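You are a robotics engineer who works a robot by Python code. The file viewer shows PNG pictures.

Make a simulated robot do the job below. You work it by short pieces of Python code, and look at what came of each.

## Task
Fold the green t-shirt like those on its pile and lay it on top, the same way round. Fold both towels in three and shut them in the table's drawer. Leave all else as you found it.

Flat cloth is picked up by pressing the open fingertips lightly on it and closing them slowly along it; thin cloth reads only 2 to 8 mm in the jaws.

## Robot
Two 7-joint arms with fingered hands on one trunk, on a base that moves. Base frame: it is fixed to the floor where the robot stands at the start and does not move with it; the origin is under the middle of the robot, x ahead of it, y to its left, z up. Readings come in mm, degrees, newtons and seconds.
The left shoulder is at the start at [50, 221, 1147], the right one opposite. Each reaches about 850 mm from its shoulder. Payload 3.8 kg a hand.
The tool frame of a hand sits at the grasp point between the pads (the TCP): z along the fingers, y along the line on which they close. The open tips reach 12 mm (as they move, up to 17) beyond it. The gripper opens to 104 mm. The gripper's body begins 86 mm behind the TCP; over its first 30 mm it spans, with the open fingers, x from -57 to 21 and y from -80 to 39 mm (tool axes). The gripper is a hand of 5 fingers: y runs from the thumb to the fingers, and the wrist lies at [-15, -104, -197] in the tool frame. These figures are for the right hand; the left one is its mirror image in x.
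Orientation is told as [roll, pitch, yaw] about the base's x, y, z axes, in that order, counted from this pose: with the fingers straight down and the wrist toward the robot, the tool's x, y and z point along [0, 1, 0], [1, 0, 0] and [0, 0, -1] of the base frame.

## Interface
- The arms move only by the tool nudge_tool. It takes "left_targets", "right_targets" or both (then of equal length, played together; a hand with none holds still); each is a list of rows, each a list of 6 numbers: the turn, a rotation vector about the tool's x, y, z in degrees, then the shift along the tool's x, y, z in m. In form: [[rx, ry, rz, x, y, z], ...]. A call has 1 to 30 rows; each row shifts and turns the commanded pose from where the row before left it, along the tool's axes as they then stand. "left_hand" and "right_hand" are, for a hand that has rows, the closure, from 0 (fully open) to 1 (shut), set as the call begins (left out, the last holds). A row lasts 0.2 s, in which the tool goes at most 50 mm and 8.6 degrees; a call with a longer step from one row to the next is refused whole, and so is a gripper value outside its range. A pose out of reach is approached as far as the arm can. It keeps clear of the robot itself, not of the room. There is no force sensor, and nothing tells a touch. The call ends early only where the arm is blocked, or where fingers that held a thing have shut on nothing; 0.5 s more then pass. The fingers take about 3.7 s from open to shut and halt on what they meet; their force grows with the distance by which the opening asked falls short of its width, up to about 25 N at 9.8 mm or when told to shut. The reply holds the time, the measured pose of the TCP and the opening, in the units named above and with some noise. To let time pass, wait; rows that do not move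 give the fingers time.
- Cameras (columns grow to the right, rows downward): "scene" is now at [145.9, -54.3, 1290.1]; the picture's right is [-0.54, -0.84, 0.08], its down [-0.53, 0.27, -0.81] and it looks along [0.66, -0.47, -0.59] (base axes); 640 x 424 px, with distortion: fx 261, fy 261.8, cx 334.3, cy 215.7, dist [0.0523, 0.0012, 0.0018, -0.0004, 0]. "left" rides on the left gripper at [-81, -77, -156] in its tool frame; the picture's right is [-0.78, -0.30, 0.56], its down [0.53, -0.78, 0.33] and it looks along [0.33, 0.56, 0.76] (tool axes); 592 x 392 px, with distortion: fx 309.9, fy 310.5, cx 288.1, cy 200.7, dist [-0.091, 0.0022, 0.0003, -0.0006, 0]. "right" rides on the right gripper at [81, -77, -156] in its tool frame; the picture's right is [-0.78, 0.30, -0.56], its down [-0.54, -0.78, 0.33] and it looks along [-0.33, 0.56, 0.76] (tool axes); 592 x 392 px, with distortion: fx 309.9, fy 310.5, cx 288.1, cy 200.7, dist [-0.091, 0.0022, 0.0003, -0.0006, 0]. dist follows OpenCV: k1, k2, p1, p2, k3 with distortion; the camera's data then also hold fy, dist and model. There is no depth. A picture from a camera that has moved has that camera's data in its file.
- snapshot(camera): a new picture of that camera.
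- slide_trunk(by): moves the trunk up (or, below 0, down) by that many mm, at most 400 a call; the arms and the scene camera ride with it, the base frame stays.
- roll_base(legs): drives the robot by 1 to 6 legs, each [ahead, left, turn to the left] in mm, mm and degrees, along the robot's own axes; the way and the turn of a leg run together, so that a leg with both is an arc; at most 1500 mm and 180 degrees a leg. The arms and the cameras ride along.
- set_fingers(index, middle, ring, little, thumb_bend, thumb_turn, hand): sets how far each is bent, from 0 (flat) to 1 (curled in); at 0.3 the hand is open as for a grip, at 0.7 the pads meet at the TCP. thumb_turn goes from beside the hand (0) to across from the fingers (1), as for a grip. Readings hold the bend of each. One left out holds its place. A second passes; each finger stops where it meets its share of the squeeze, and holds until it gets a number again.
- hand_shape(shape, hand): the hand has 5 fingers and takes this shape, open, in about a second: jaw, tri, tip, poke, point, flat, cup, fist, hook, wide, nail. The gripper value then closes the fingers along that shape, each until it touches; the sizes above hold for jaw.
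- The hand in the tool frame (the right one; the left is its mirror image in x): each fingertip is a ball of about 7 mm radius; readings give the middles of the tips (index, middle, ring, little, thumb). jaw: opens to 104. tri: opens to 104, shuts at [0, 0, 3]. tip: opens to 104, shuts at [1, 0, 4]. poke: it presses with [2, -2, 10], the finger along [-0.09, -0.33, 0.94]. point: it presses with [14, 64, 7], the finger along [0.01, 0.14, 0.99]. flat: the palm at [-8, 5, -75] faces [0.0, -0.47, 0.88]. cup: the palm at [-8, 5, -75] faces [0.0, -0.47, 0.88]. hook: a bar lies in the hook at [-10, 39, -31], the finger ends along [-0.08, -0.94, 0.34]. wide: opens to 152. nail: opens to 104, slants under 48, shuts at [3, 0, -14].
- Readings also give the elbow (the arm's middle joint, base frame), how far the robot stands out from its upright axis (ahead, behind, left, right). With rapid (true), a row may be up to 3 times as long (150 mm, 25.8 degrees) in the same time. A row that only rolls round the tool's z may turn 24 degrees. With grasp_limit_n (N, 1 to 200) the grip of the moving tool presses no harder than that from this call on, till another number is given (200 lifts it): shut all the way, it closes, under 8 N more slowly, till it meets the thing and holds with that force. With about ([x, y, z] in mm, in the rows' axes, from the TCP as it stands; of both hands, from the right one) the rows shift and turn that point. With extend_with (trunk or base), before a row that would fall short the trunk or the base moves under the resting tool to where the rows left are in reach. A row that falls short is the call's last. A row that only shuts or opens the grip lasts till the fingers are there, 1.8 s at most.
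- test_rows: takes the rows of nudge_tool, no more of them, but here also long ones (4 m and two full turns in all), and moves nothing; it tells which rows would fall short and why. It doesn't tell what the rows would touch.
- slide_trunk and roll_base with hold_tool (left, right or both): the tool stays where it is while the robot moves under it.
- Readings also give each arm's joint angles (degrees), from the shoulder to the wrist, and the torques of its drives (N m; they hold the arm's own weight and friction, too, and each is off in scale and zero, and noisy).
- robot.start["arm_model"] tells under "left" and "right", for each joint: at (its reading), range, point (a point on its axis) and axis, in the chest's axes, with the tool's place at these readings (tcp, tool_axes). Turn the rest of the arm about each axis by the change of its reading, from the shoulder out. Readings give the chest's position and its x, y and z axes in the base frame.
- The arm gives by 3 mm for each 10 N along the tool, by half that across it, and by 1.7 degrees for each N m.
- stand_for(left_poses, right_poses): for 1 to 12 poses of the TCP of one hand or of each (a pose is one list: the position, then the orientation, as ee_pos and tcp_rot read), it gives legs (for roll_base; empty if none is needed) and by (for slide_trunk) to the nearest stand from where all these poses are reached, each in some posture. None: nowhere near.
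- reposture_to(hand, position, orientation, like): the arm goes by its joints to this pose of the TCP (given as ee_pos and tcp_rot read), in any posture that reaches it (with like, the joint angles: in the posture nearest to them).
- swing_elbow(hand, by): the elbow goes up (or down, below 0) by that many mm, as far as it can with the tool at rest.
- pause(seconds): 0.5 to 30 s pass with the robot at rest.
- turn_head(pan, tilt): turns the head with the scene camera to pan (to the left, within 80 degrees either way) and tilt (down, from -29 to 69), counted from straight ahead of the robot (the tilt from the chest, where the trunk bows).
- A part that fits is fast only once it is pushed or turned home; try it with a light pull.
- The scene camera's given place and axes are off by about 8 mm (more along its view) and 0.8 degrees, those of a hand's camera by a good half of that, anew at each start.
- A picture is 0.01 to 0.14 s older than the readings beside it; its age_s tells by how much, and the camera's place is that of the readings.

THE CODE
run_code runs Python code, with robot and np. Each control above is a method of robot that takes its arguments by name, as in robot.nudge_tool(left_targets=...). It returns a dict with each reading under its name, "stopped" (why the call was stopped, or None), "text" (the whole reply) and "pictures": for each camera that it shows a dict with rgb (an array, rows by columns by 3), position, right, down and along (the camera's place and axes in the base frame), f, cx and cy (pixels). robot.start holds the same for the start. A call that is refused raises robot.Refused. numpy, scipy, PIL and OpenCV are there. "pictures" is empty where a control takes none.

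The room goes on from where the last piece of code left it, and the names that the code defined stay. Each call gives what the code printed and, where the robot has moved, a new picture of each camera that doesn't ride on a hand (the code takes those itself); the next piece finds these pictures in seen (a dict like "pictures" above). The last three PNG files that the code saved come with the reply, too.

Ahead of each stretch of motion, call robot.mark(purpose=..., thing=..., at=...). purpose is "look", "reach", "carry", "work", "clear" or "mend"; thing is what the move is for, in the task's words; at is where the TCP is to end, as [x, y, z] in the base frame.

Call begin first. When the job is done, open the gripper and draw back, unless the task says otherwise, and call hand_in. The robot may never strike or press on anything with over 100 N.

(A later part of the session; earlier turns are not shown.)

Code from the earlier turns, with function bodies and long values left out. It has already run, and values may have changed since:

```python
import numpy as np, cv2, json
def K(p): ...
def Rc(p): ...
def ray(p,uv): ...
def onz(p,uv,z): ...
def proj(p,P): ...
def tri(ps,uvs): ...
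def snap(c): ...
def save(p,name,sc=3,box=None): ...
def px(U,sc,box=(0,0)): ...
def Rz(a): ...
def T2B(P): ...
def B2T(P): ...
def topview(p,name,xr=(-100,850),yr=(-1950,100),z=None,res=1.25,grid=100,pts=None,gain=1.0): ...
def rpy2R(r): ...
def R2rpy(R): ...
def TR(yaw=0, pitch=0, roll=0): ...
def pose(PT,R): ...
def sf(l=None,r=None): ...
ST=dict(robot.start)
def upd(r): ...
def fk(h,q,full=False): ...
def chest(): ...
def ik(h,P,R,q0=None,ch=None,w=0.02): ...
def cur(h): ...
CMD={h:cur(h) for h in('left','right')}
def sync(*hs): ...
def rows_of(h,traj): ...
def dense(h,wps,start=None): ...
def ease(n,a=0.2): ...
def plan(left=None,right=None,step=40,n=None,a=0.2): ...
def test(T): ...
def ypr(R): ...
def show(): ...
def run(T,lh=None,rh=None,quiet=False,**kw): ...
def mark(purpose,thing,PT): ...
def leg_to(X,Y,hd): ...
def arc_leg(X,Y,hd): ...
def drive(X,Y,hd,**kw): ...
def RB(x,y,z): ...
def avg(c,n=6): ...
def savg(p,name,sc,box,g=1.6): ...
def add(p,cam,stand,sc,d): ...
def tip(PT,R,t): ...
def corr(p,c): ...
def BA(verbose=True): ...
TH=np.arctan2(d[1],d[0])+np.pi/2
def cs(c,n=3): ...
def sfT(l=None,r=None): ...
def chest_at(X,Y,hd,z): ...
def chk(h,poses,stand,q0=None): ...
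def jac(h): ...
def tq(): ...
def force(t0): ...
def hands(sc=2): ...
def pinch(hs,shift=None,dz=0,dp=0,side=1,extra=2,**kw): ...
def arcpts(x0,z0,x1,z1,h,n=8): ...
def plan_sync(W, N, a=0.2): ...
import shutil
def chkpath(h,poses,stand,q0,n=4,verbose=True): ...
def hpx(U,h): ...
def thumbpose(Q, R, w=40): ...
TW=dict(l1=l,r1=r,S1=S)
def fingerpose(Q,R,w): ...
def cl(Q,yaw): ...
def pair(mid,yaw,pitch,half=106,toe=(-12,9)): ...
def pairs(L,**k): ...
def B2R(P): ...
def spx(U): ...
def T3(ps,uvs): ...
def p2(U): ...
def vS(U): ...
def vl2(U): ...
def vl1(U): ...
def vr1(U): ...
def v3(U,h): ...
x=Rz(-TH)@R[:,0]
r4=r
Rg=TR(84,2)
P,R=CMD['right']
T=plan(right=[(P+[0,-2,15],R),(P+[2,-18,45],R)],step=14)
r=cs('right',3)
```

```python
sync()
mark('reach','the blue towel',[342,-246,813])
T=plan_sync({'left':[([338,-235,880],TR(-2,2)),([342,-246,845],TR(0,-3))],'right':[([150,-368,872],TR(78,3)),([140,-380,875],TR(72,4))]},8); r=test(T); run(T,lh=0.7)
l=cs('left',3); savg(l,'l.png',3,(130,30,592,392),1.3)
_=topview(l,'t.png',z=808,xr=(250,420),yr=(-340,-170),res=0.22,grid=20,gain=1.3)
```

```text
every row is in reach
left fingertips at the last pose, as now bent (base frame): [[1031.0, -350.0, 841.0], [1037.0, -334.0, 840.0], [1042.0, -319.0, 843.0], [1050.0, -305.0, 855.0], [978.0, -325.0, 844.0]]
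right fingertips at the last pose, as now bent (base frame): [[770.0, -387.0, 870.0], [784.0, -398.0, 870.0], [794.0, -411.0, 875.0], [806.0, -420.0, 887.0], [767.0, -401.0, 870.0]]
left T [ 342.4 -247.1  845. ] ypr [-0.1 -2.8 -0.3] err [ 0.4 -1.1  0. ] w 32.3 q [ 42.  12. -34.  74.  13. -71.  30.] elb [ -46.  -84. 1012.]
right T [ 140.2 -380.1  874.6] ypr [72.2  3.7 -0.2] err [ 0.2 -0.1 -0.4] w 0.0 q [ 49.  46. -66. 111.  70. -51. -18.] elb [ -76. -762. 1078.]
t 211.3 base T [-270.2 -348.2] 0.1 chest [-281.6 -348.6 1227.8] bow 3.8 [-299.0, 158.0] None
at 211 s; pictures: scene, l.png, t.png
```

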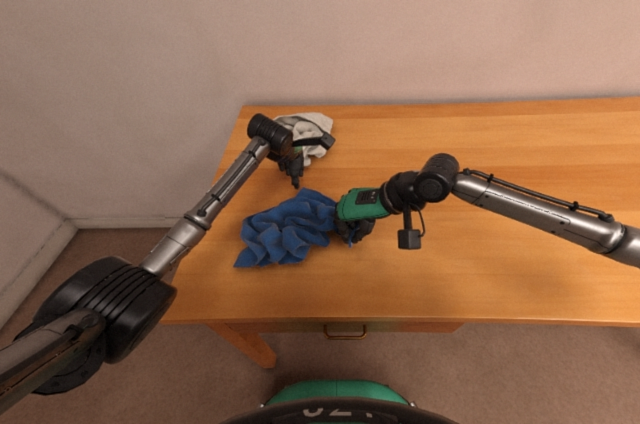

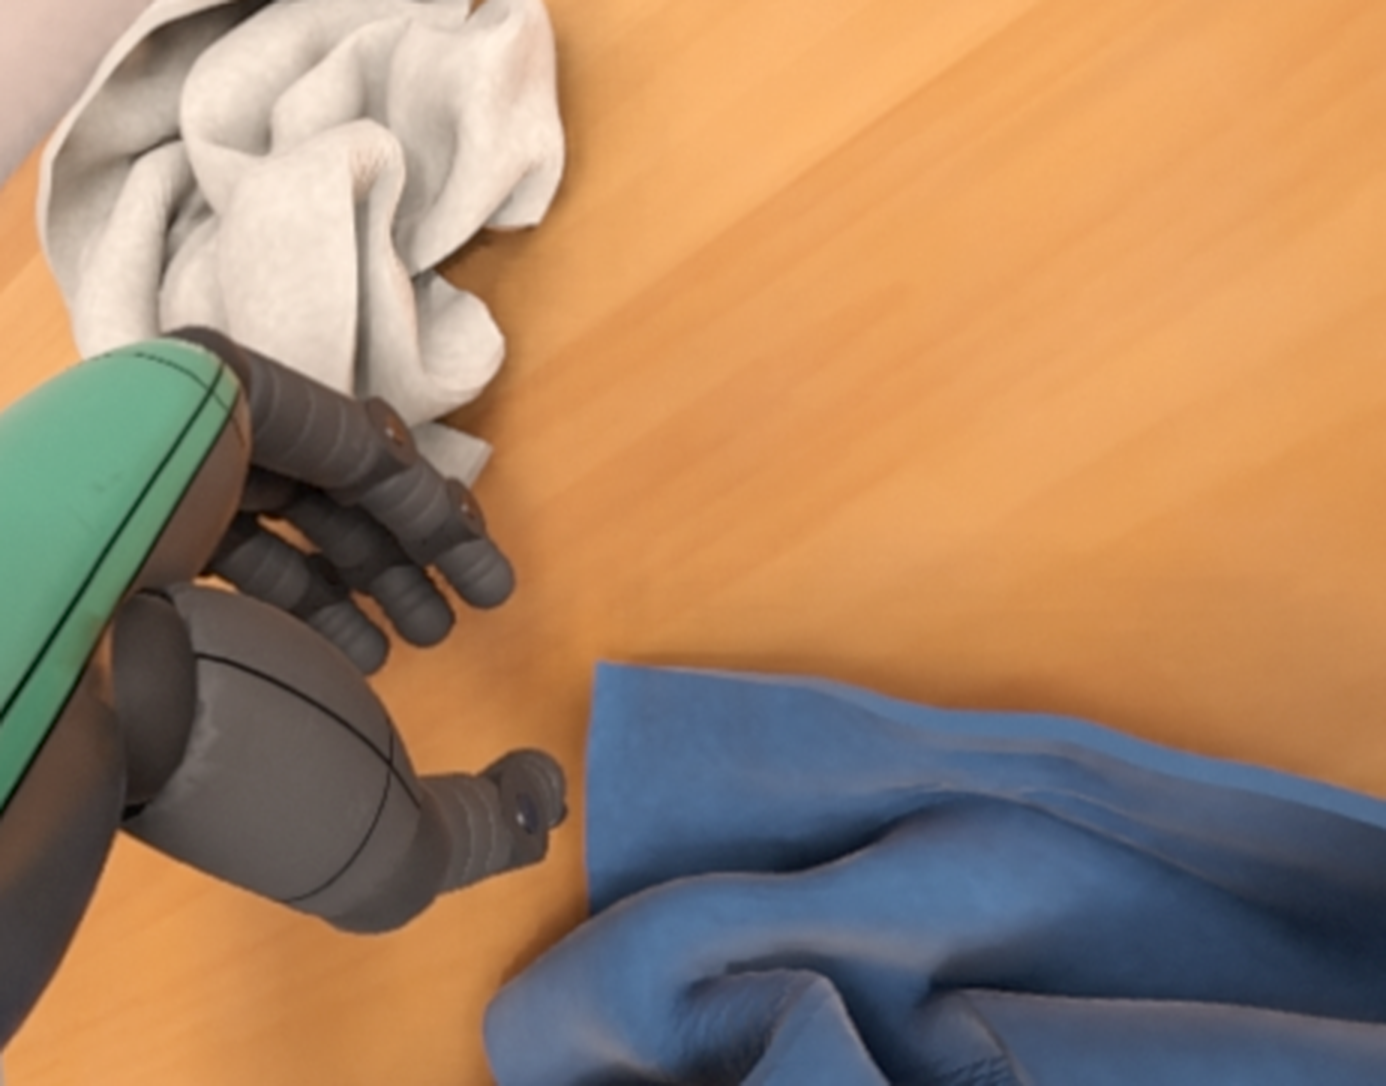

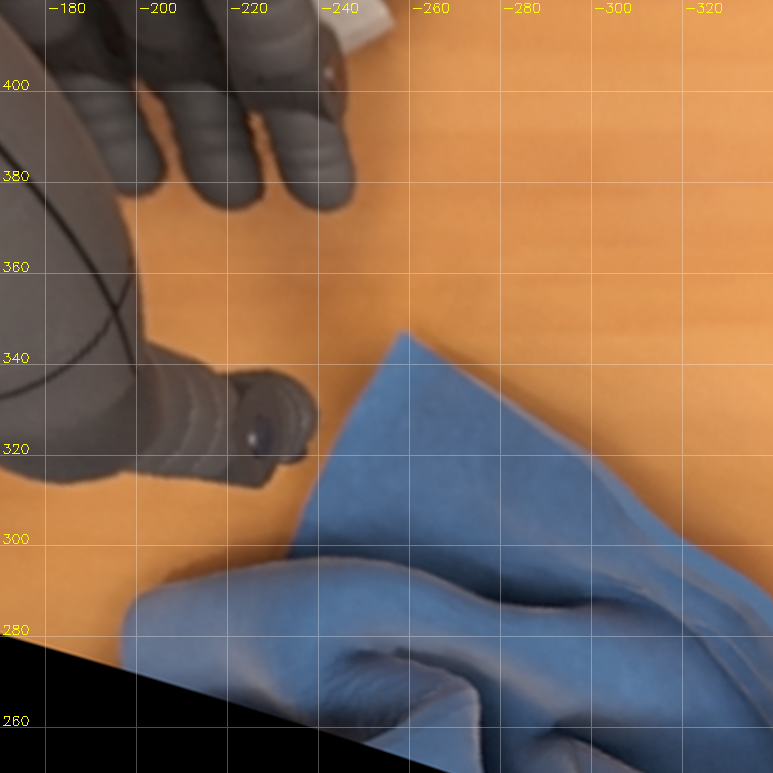

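```python
show()
hands()
```

```text
left T [ 342.4 -247.1  845. ] ypr [-0.1 -2.8 -0.3] err [ 0.4 -1.1  0. ] w 32.3 q [ 42.  12. -34.  74.  13. -71.  30.] elb [ -46.  -84. 1012.]
right T [ 140.2 -380.1  874.6] ypr [72.2  3.7 -0.2] err [ 0.2 -0.1 -0.4] w 0.0 q [ 49.  46. -66. 111.  70. -51. -18.] elb [ -76. -762. 1078.]
t 211.3 base T [-270.2 -348.2] 0.1 chest [-281.6 -348.6 1227.8] bow 3.8 [-299.0, 158.0] None
at 211 s; pictures: h.png
```

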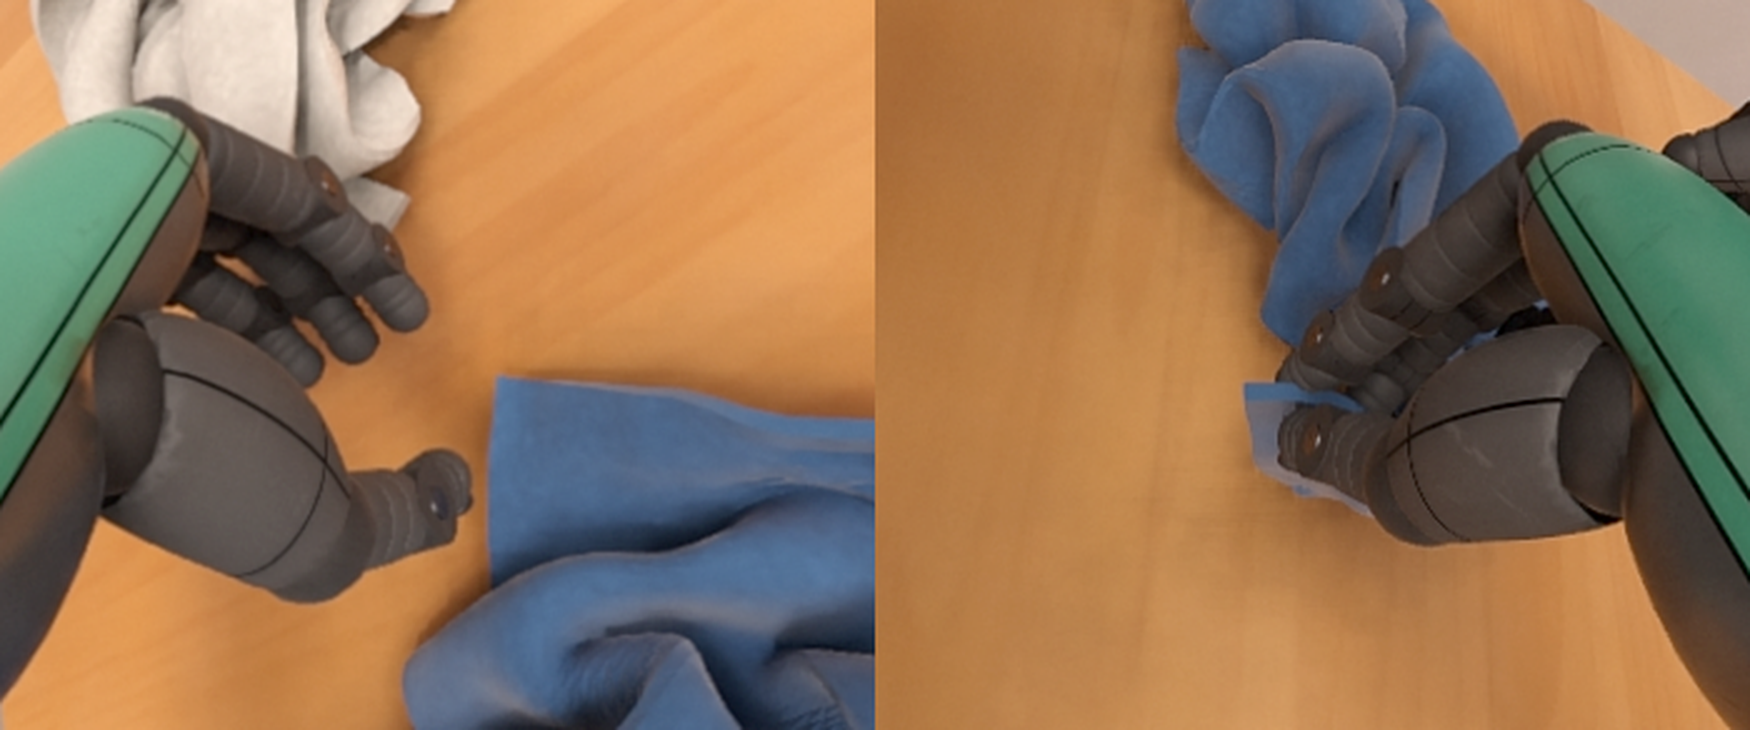

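```python
S=cs('scene',4); l=cs('left',3)
savg(S,'s.png',2.5,(0,0,640,424),1.3)
topview(l,'tl.png',z=806,xr=(200,480),yr=(-420,-140),res=0.3,grid=20,gain=1.3)
R=TR(-30,-3)
P,R=thumbpose((318,-262,810),R,36)
print(P)
T=plan(left=[(P+[0,0,15],R),(P,R)],step=20); r=test(T)
print(ST.keys())
```

```text
Traceback (most recent call last):
  File "code75", line 2, in <module>
    savg(S,'s.png',2.5,(0,0,640,424),1.3)
    ~~~~^^^^^^^^^^^^^^^^^^^^^^^^^^^^^^^^^
  File "code9", line 9, in savg
    q=dict(p); q['rgb']=(255*(p['rgb']/255.)**(1/g)).astype(np.uint8); save(q,name,sc,box)
                                                                       ~~~~^^^^^^^^^^^^^^^
  File "code2", line 33, in save
    im.resize((im.width*sc,im.height*sc),Image.LANCZOS).save(name)
    ~~~~~~~~~^^^^^^^^^^^^^^^^^^^^^^^^^^^^^^^^^^^^^^^^^^
TypeError: 'float' object cannot be interpreted as an integer
at 211 s; pictures: none, as the robot has not moved
```

```python
savg(S,'s.png',3,(0,0,640,424),1.3)
topview(l,'tl.png',z=806,xr=(200,480),yr=(-420,-140),res=0.3,grid=20,gain=1.3)
R=TR(-30,-3)
P,R=thumbpose((318,-262,810),R,36)
print(P)
T=plan(left=[(P+[0,0,15],R),(P,R)],step=20); r=test(T)
print(ST.keys())
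```

```text
[ 340.2 -274.8  811.7]
every row is in reach
left fingertips at the last pose, as now bent (base frame): [[1005.0, -383.0, 807.0], [1018.0, -371.0, 807.0], [1030.0, -361.0, 810.0], [1044.0, -353.0, 823.0], [980.0, -344.0, 810.0]]
dict_keys(['stopped', 'text', 't', 'left_ee_pos', 'left_tcp_rot', 'left_width', 'left_shape', 'left_bend', 'left_fingertips', 'left_joint angles', 'left_joint torques', 'left_elbow', 'right_ee_pos', 'right_tcp_rot', 'right_width', 'right_shape', 'right_bend', 'right_fingertips', 'right_joint angles', 'right_joint torques', 'right_elbow', 'trunk travel left (down, up)', 'robot x, y, heading', 'stands out', 'chest position', 'chest axes', 'head pan, tilt', 'pictures', 'arm_model', "left joints allow a turn about the tool's z of", "right joints allow a turn about the tool's z of"])
at 211 s; pictures: scene, s.png, tl.png
```

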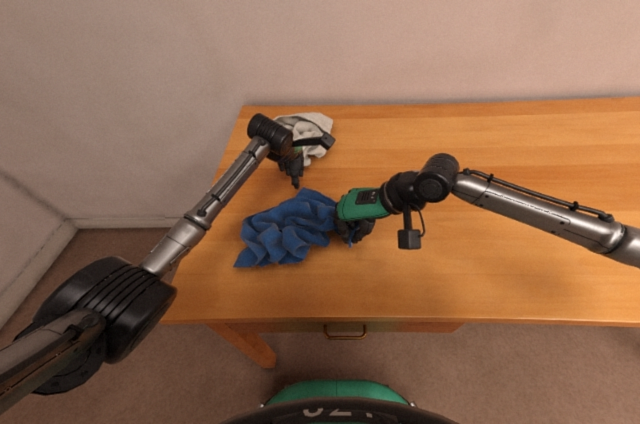

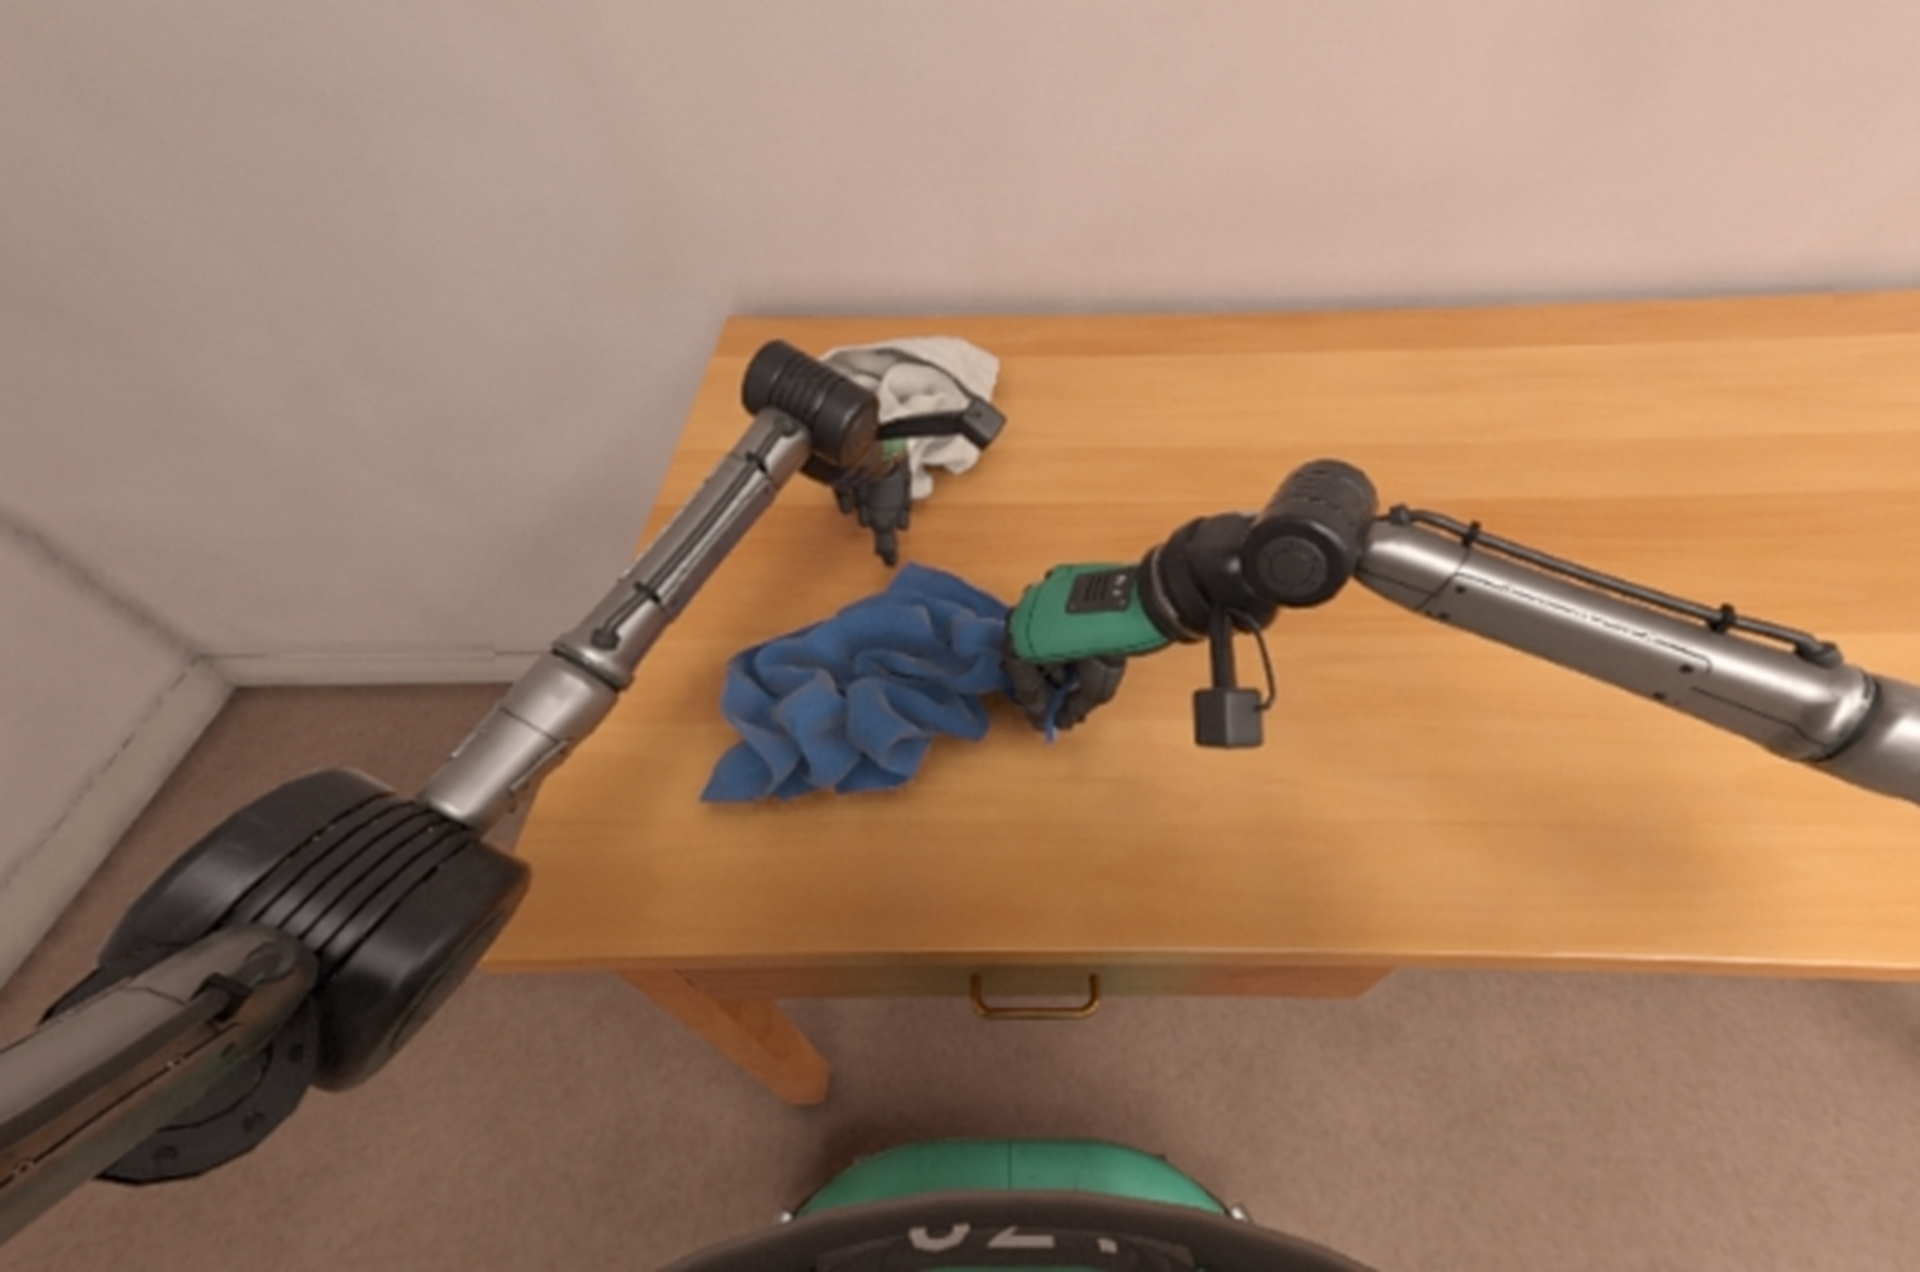

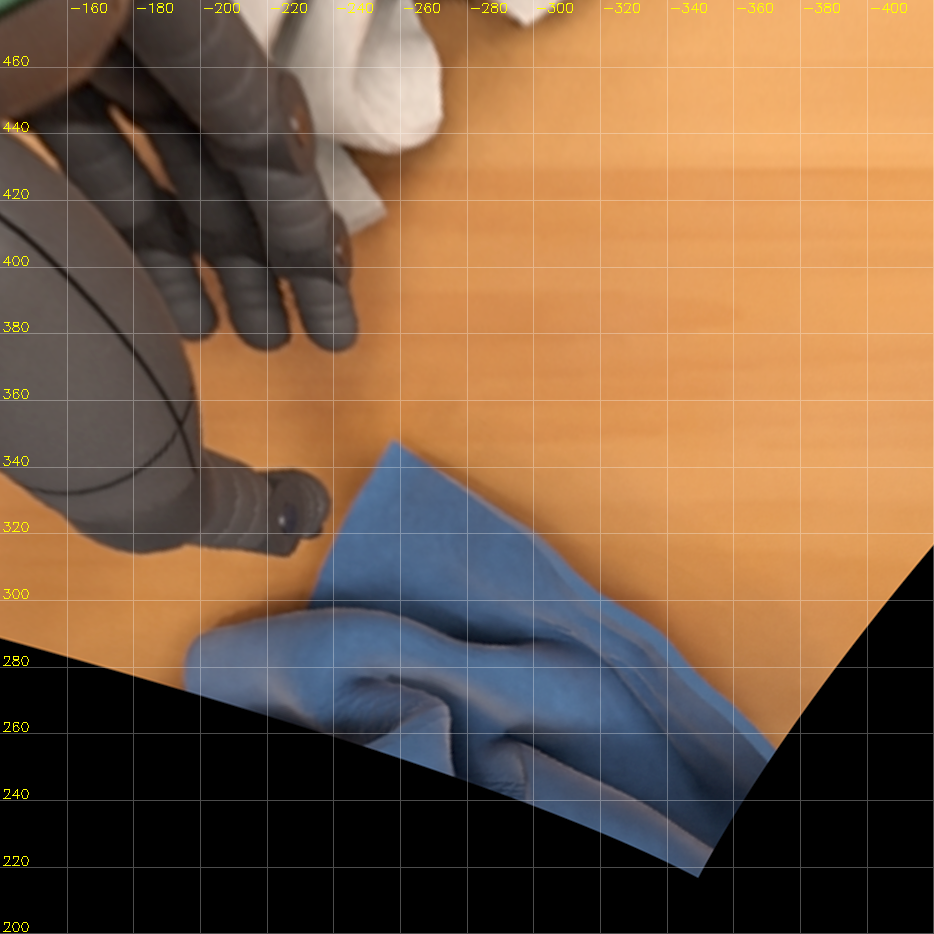

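```python
R=TR(-28,-2)
P,R=thumbpose((320,-264,810),R,38); P[2]=812.8
print(P)
mark('reach','blue towel',P)
T=plan(left=[(P+[0,0,16],R),(P,R)],step=18)
run(T,lh=0.64)
hands()
```

```text
[ 343.5 -276.5  812.8]
left T [ 343.1 -277.1  813.8] ypr [-28.3  -1.7  -0.3] err [-0.4 -0.6  1. ] w 38.8 q [ 45.  13. -39.  65.  34. -58.  -1.] elb [ -37.  -80. 1021.]
right T [ 140.  -379.9  874.6] ypr [72.2  3.7 -0.1] err [-0.   0.1 -0.4] w 0.0 q [ 49.  46. -66. 111.  70. -51. -18.] elb [ -75. -762. 1078.]
t 213.6 base T [-270.2 -348.2] 0.1 chest [-281.6 -348.6 1227. ] bow 3.9 [-299.0, 158.0] None
at 214 s; pictures: scene, h.png
```

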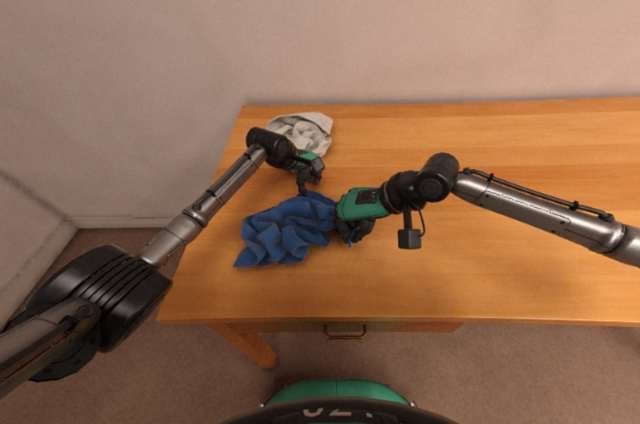

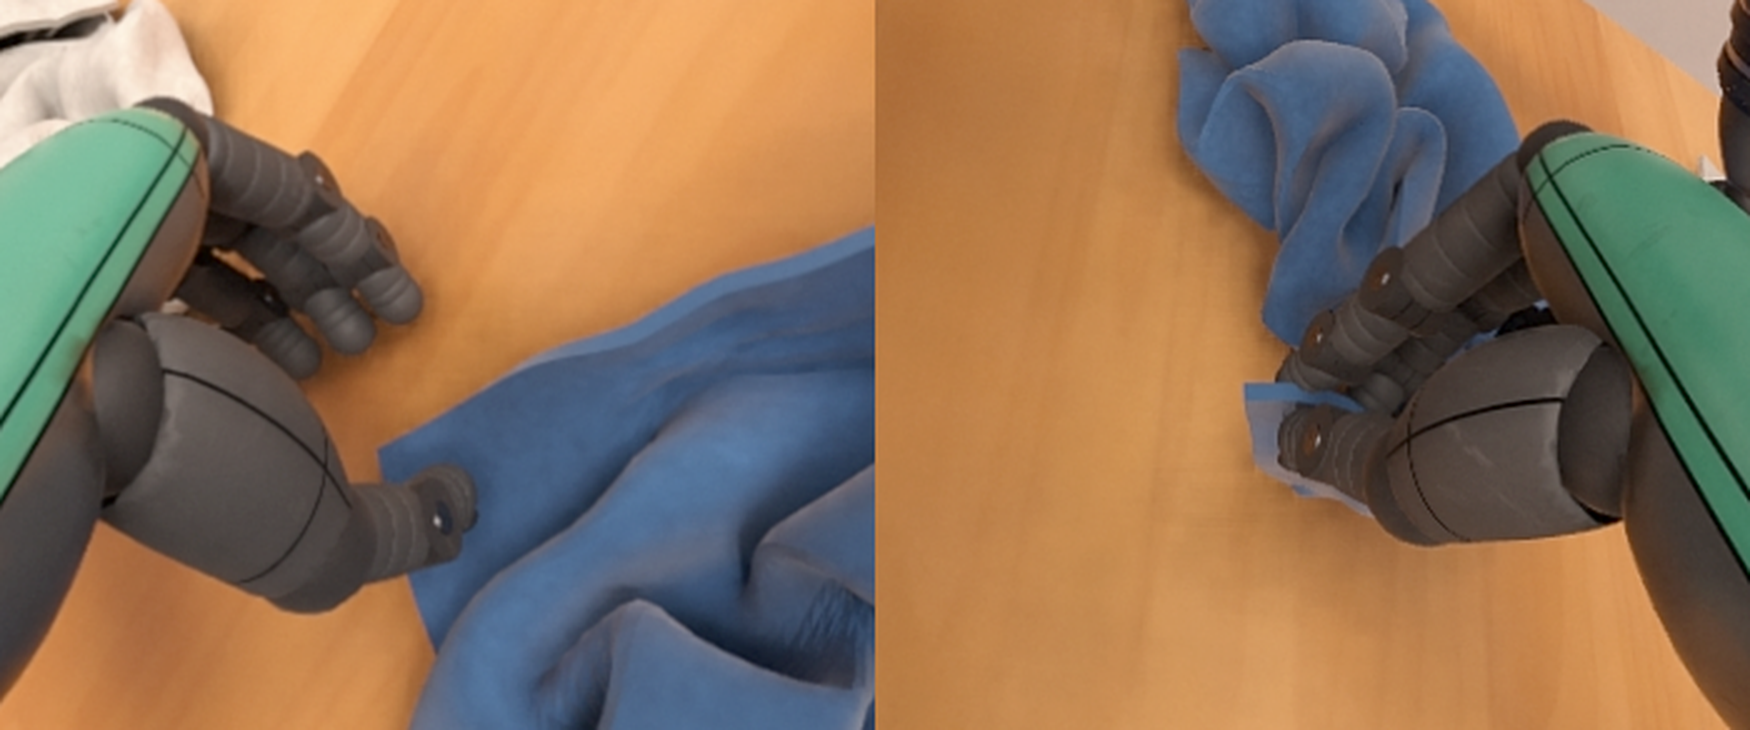

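```python
pinch(['left'],side=-1,quiet=True)
l0,r0=hands(); shutil.copy('h.png','h0.png')
P,R=CMD['left']
mark('work','blue towel',P+[0,0,45])
run(plan(left=[P+[-5,0,45]],step=18))
hands()
```

```text
left T [ 322.9 -268.7  857.9] ypr [-28.2  -1.6  -0.3] err [-0.7 -0.2  0.1] w 0.0 q [ 42.  17. -37.  78.  34. -66.   2.] elb [ -46.  -57. 1018.]
right T [ 140.  -380.   874.6] ypr [72.2  3.7 -0.1] err [ 0.  -0.  -0.4] w 0.0 q [ 49.  46. -66. 111.  70. -51. -18.] elb [ -75. -762. 1078.]
t 217.1 base T [-270.2 -348.2] 0.1 chest [-281.5 -348.5 1227. ] bow 3.9 [-299.0, 158.0] None
at 217 s; pictures: scene, h0.png, h.png
```

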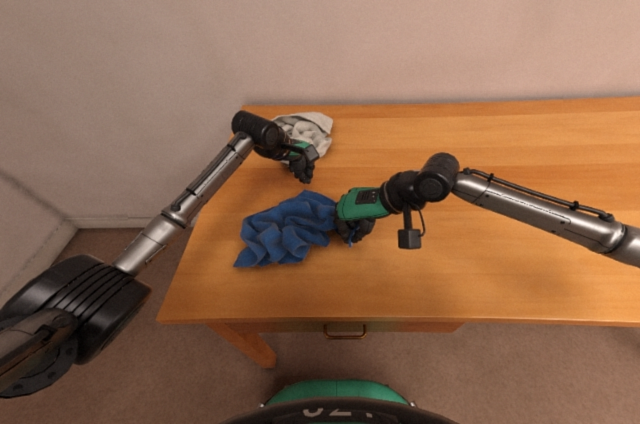

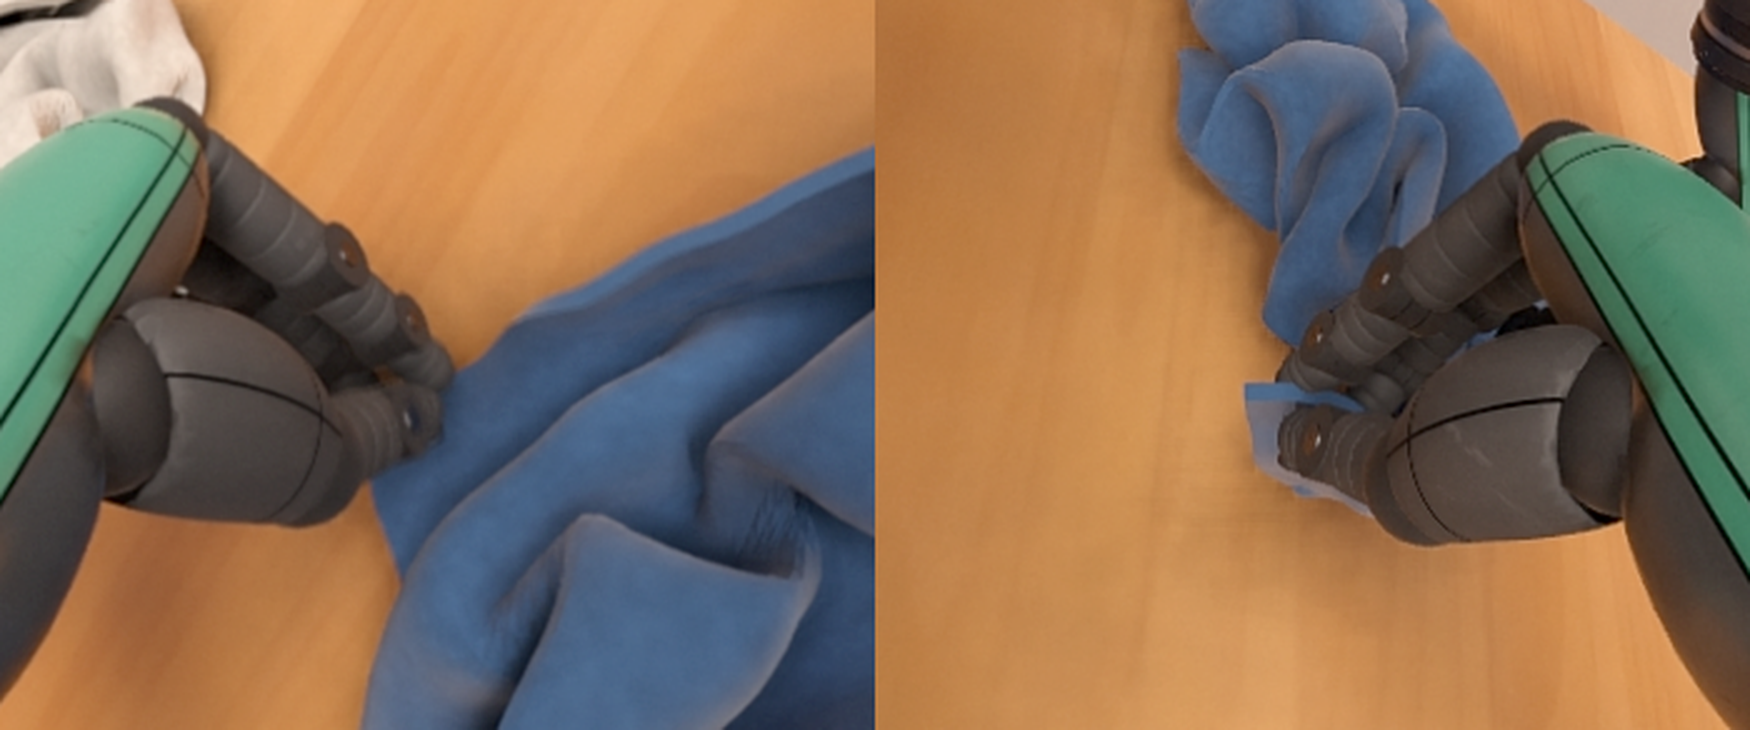

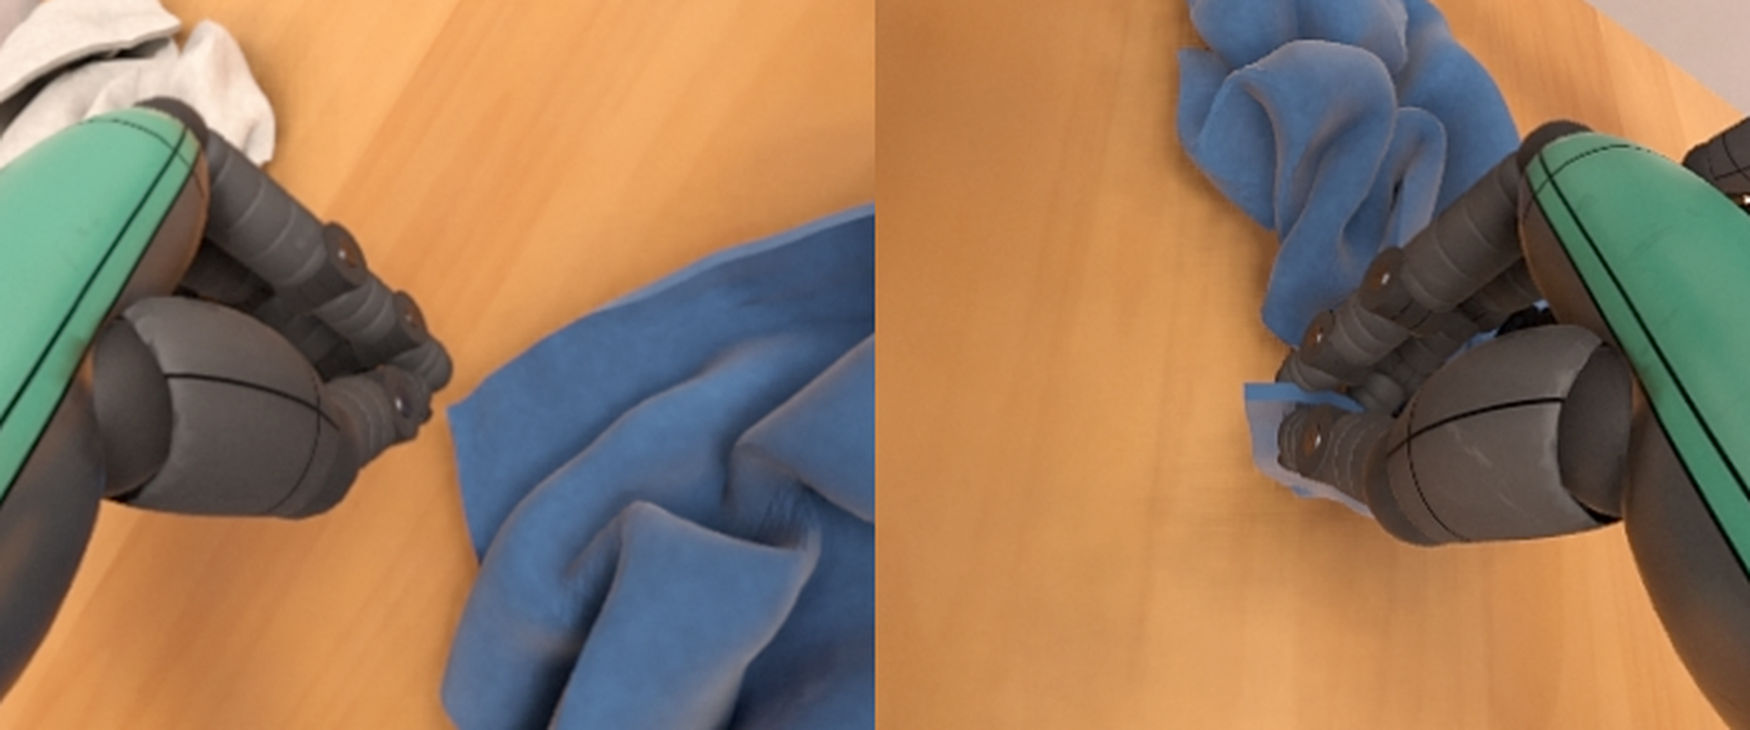

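```python
S=cs('scene',4); l=cs('left',4); TW['l5']=l; TW['S5']=S
topview(l,'tl.png',z=805,xr=(200,440),yr=(-420,-160),res=0.25,grid=20,gain=1.4)
savg(l,'l.png',3,(150,100,592,392),1.4)
savg(S,'s.png',8,(220,160,400,280),1.4)
for yaw in (20,30,40,50):
    R=TR(yaw,0); P,R=fingerpose((336,-262,809),R,44); P[2]=813
    print(yaw,P, P+Rz(-TH)@R@np.array([0,-29.5,3]))
    T=plan(left=[(P+[0,0,25],R),(P,R)],step=30); r=test(T)
```

```text
20 [ 308.3 -272.1  813. ] [ 280.6 -282.2  810. ]
every row is in reach
left fingertips at the last pose, as now bent (base frame): [[971.0, -356.0, 809.0], [967.0, -337.0, 810.0], [969.0, -321.0, 813.0], [971.0, -305.0, 825.0], [966.0, -347.0, 812.0]]
30 [ 310.5 -276.8  813. ] [ 284.9 -291.5  810. ]
every row is in reach
left fingertips at the last pose, as now bent (base frame): [[972.0, -360.0, 809.0], [965.0, -342.0, 810.0], [965.0, -326.0, 813.0], [964.0, -310.0, 825.0], [966.0, -352.0, 812.0]]
40 [ 313.4 -281.   813. ] [ 290.8 -299.9  810. ]
every row is in reach
left fingertips at the last pose, as now bent (base frame): [[975.0, -364.0, 810.0], [964.0, -348.0, 810.0], [961.0, -332.0, 813.0], [958.0, -316.0, 825.0], [967.0, -357.0, 813.0]]
50 [ 317.  -284.6  813. ] [ 298.1 -307.2  810. ]
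every row is in reach
left fingertips at the last pose, as now bent (base frame): [[978.0, -367.0, 810.0], [965.0, -353.0, 810.0], [959.0, -337.0, 813.0], [953.0, -323.0, 825.0], [969.0, -362.0, 813.0]]
at 217 s; pictures: scene, tl.png, l.png, s.png
```

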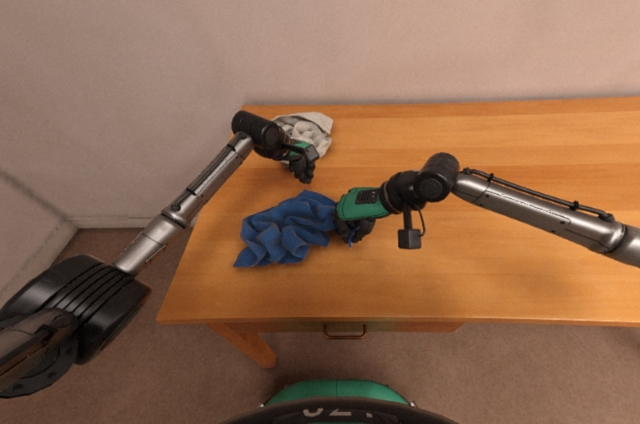

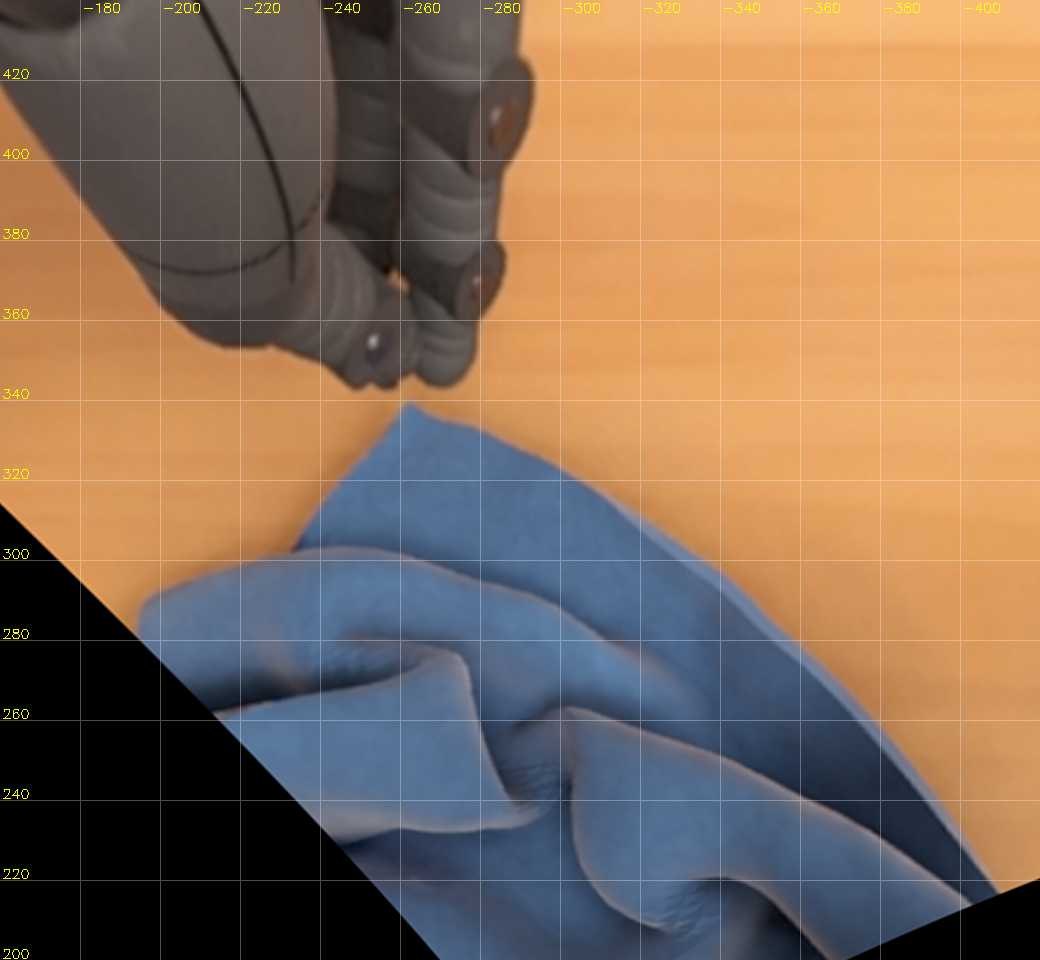

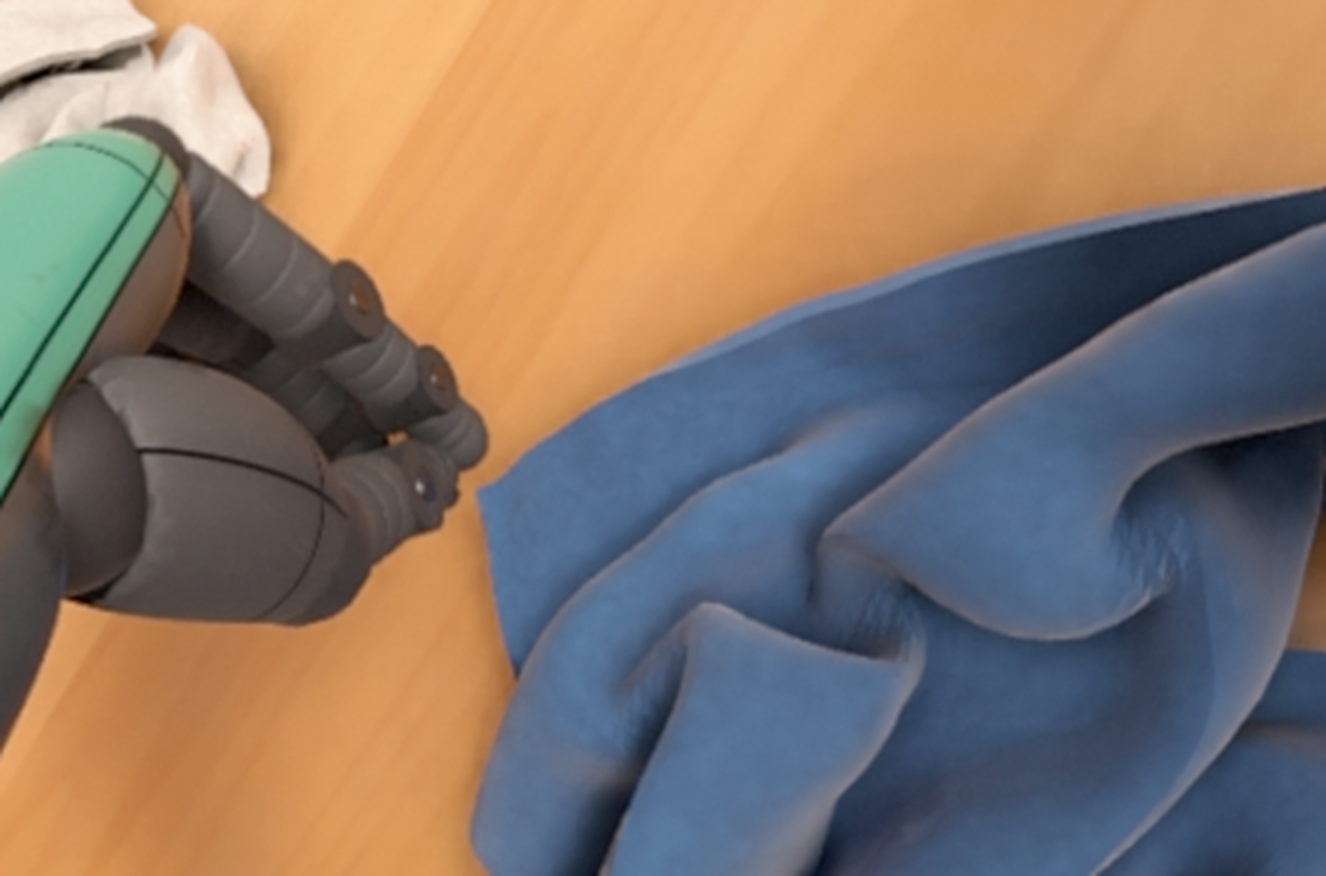

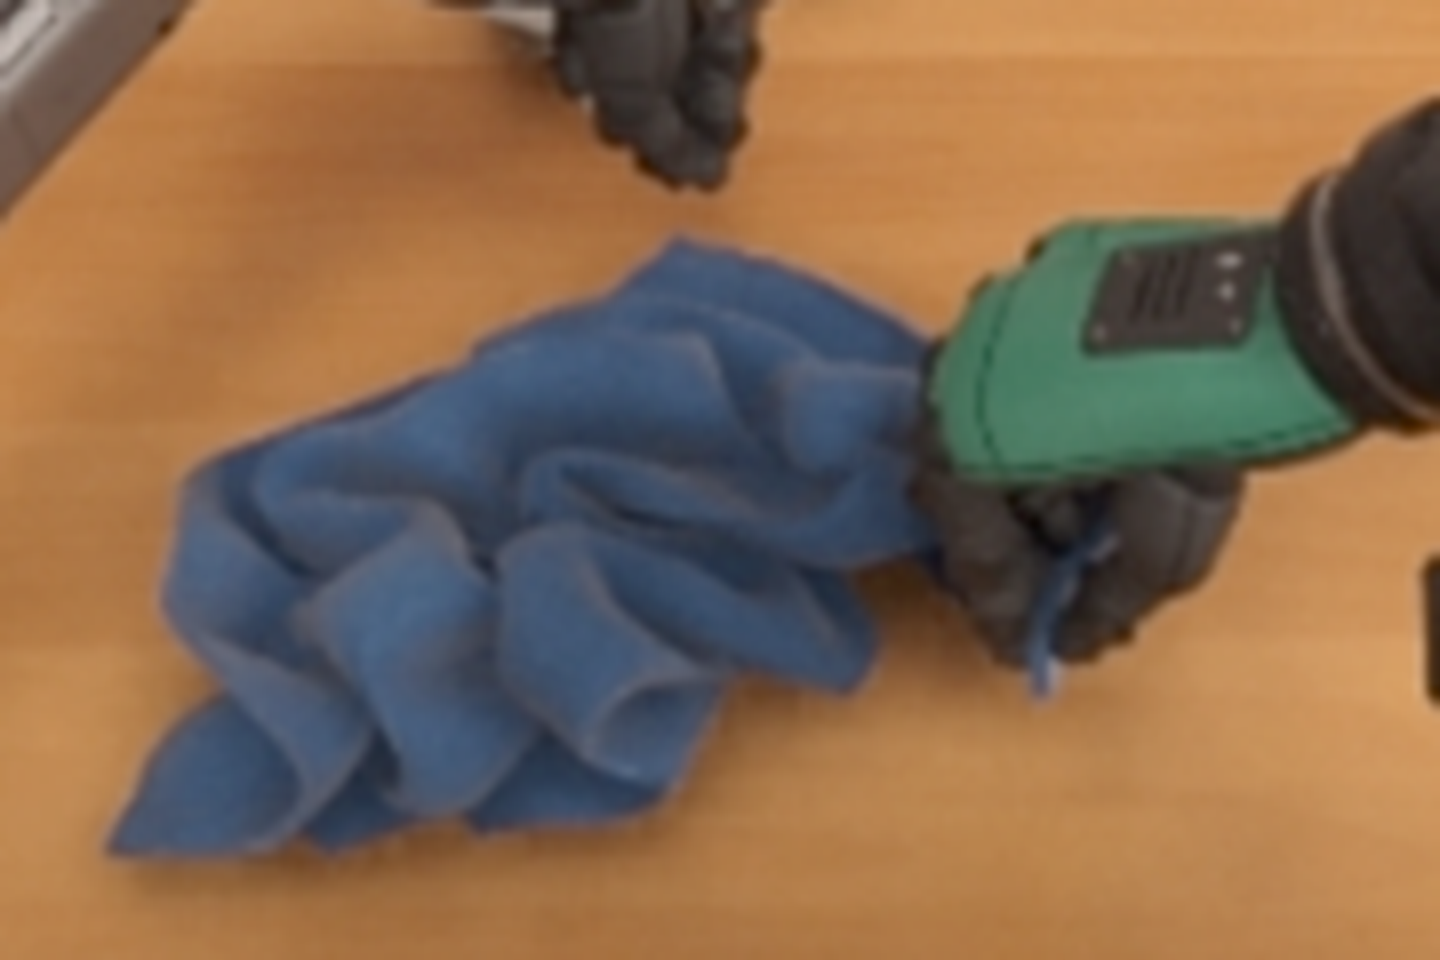

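```python
R=TR(55,1); P,R=fingerpose((323,-262,809),R,42); P[2]=813.0
print(P)
mark('mend','blue towel',P)
T=plan(left=[(P+[4,4,42],TR(35,0)),(P+[0,0,22],R),(P,R)],step=30); r=test(T); print(len(T['left']))
if 'every row' in r['text']:
    run(T,lh=0.6); hands()
```

```text
[ 306.6 -285.4  813. ]
every row is in reach
left fingertips at the last pose, as now bent (base frame): [[968.0, -364.0, 810.0], [954.0, -351.0, 810.0], [947.0, -336.0, 813.0], [939.0, -322.0, 825.0], [959.0, -359.0, 812.0]]
16
left T [ 306.8 -286.   815.1] ypr [54.7  0.9 -0.3] err [ 0.2 -0.6  2.1] w 39.9 q [ 49.  -1. -51.  58.  -5. -94.  95.] elb [ -23. -157. 1033.]
right T [ 139.7 -379.9  874.9] ypr [72.2  3.7 -0.2] err [-0.3  0.1 -0.1] w 0.0 q [ 49.  46. -66. 111.  70. -51. -18.] elb [ -76. -762. 1079.]
t 221.0 base T [-270.2 -348.2] 0.1 chest [-282.4 -348.5 1228.1] bow 3.8 [-299.0, 158.0] None
at 221 s; pictures: scene, h.png
```

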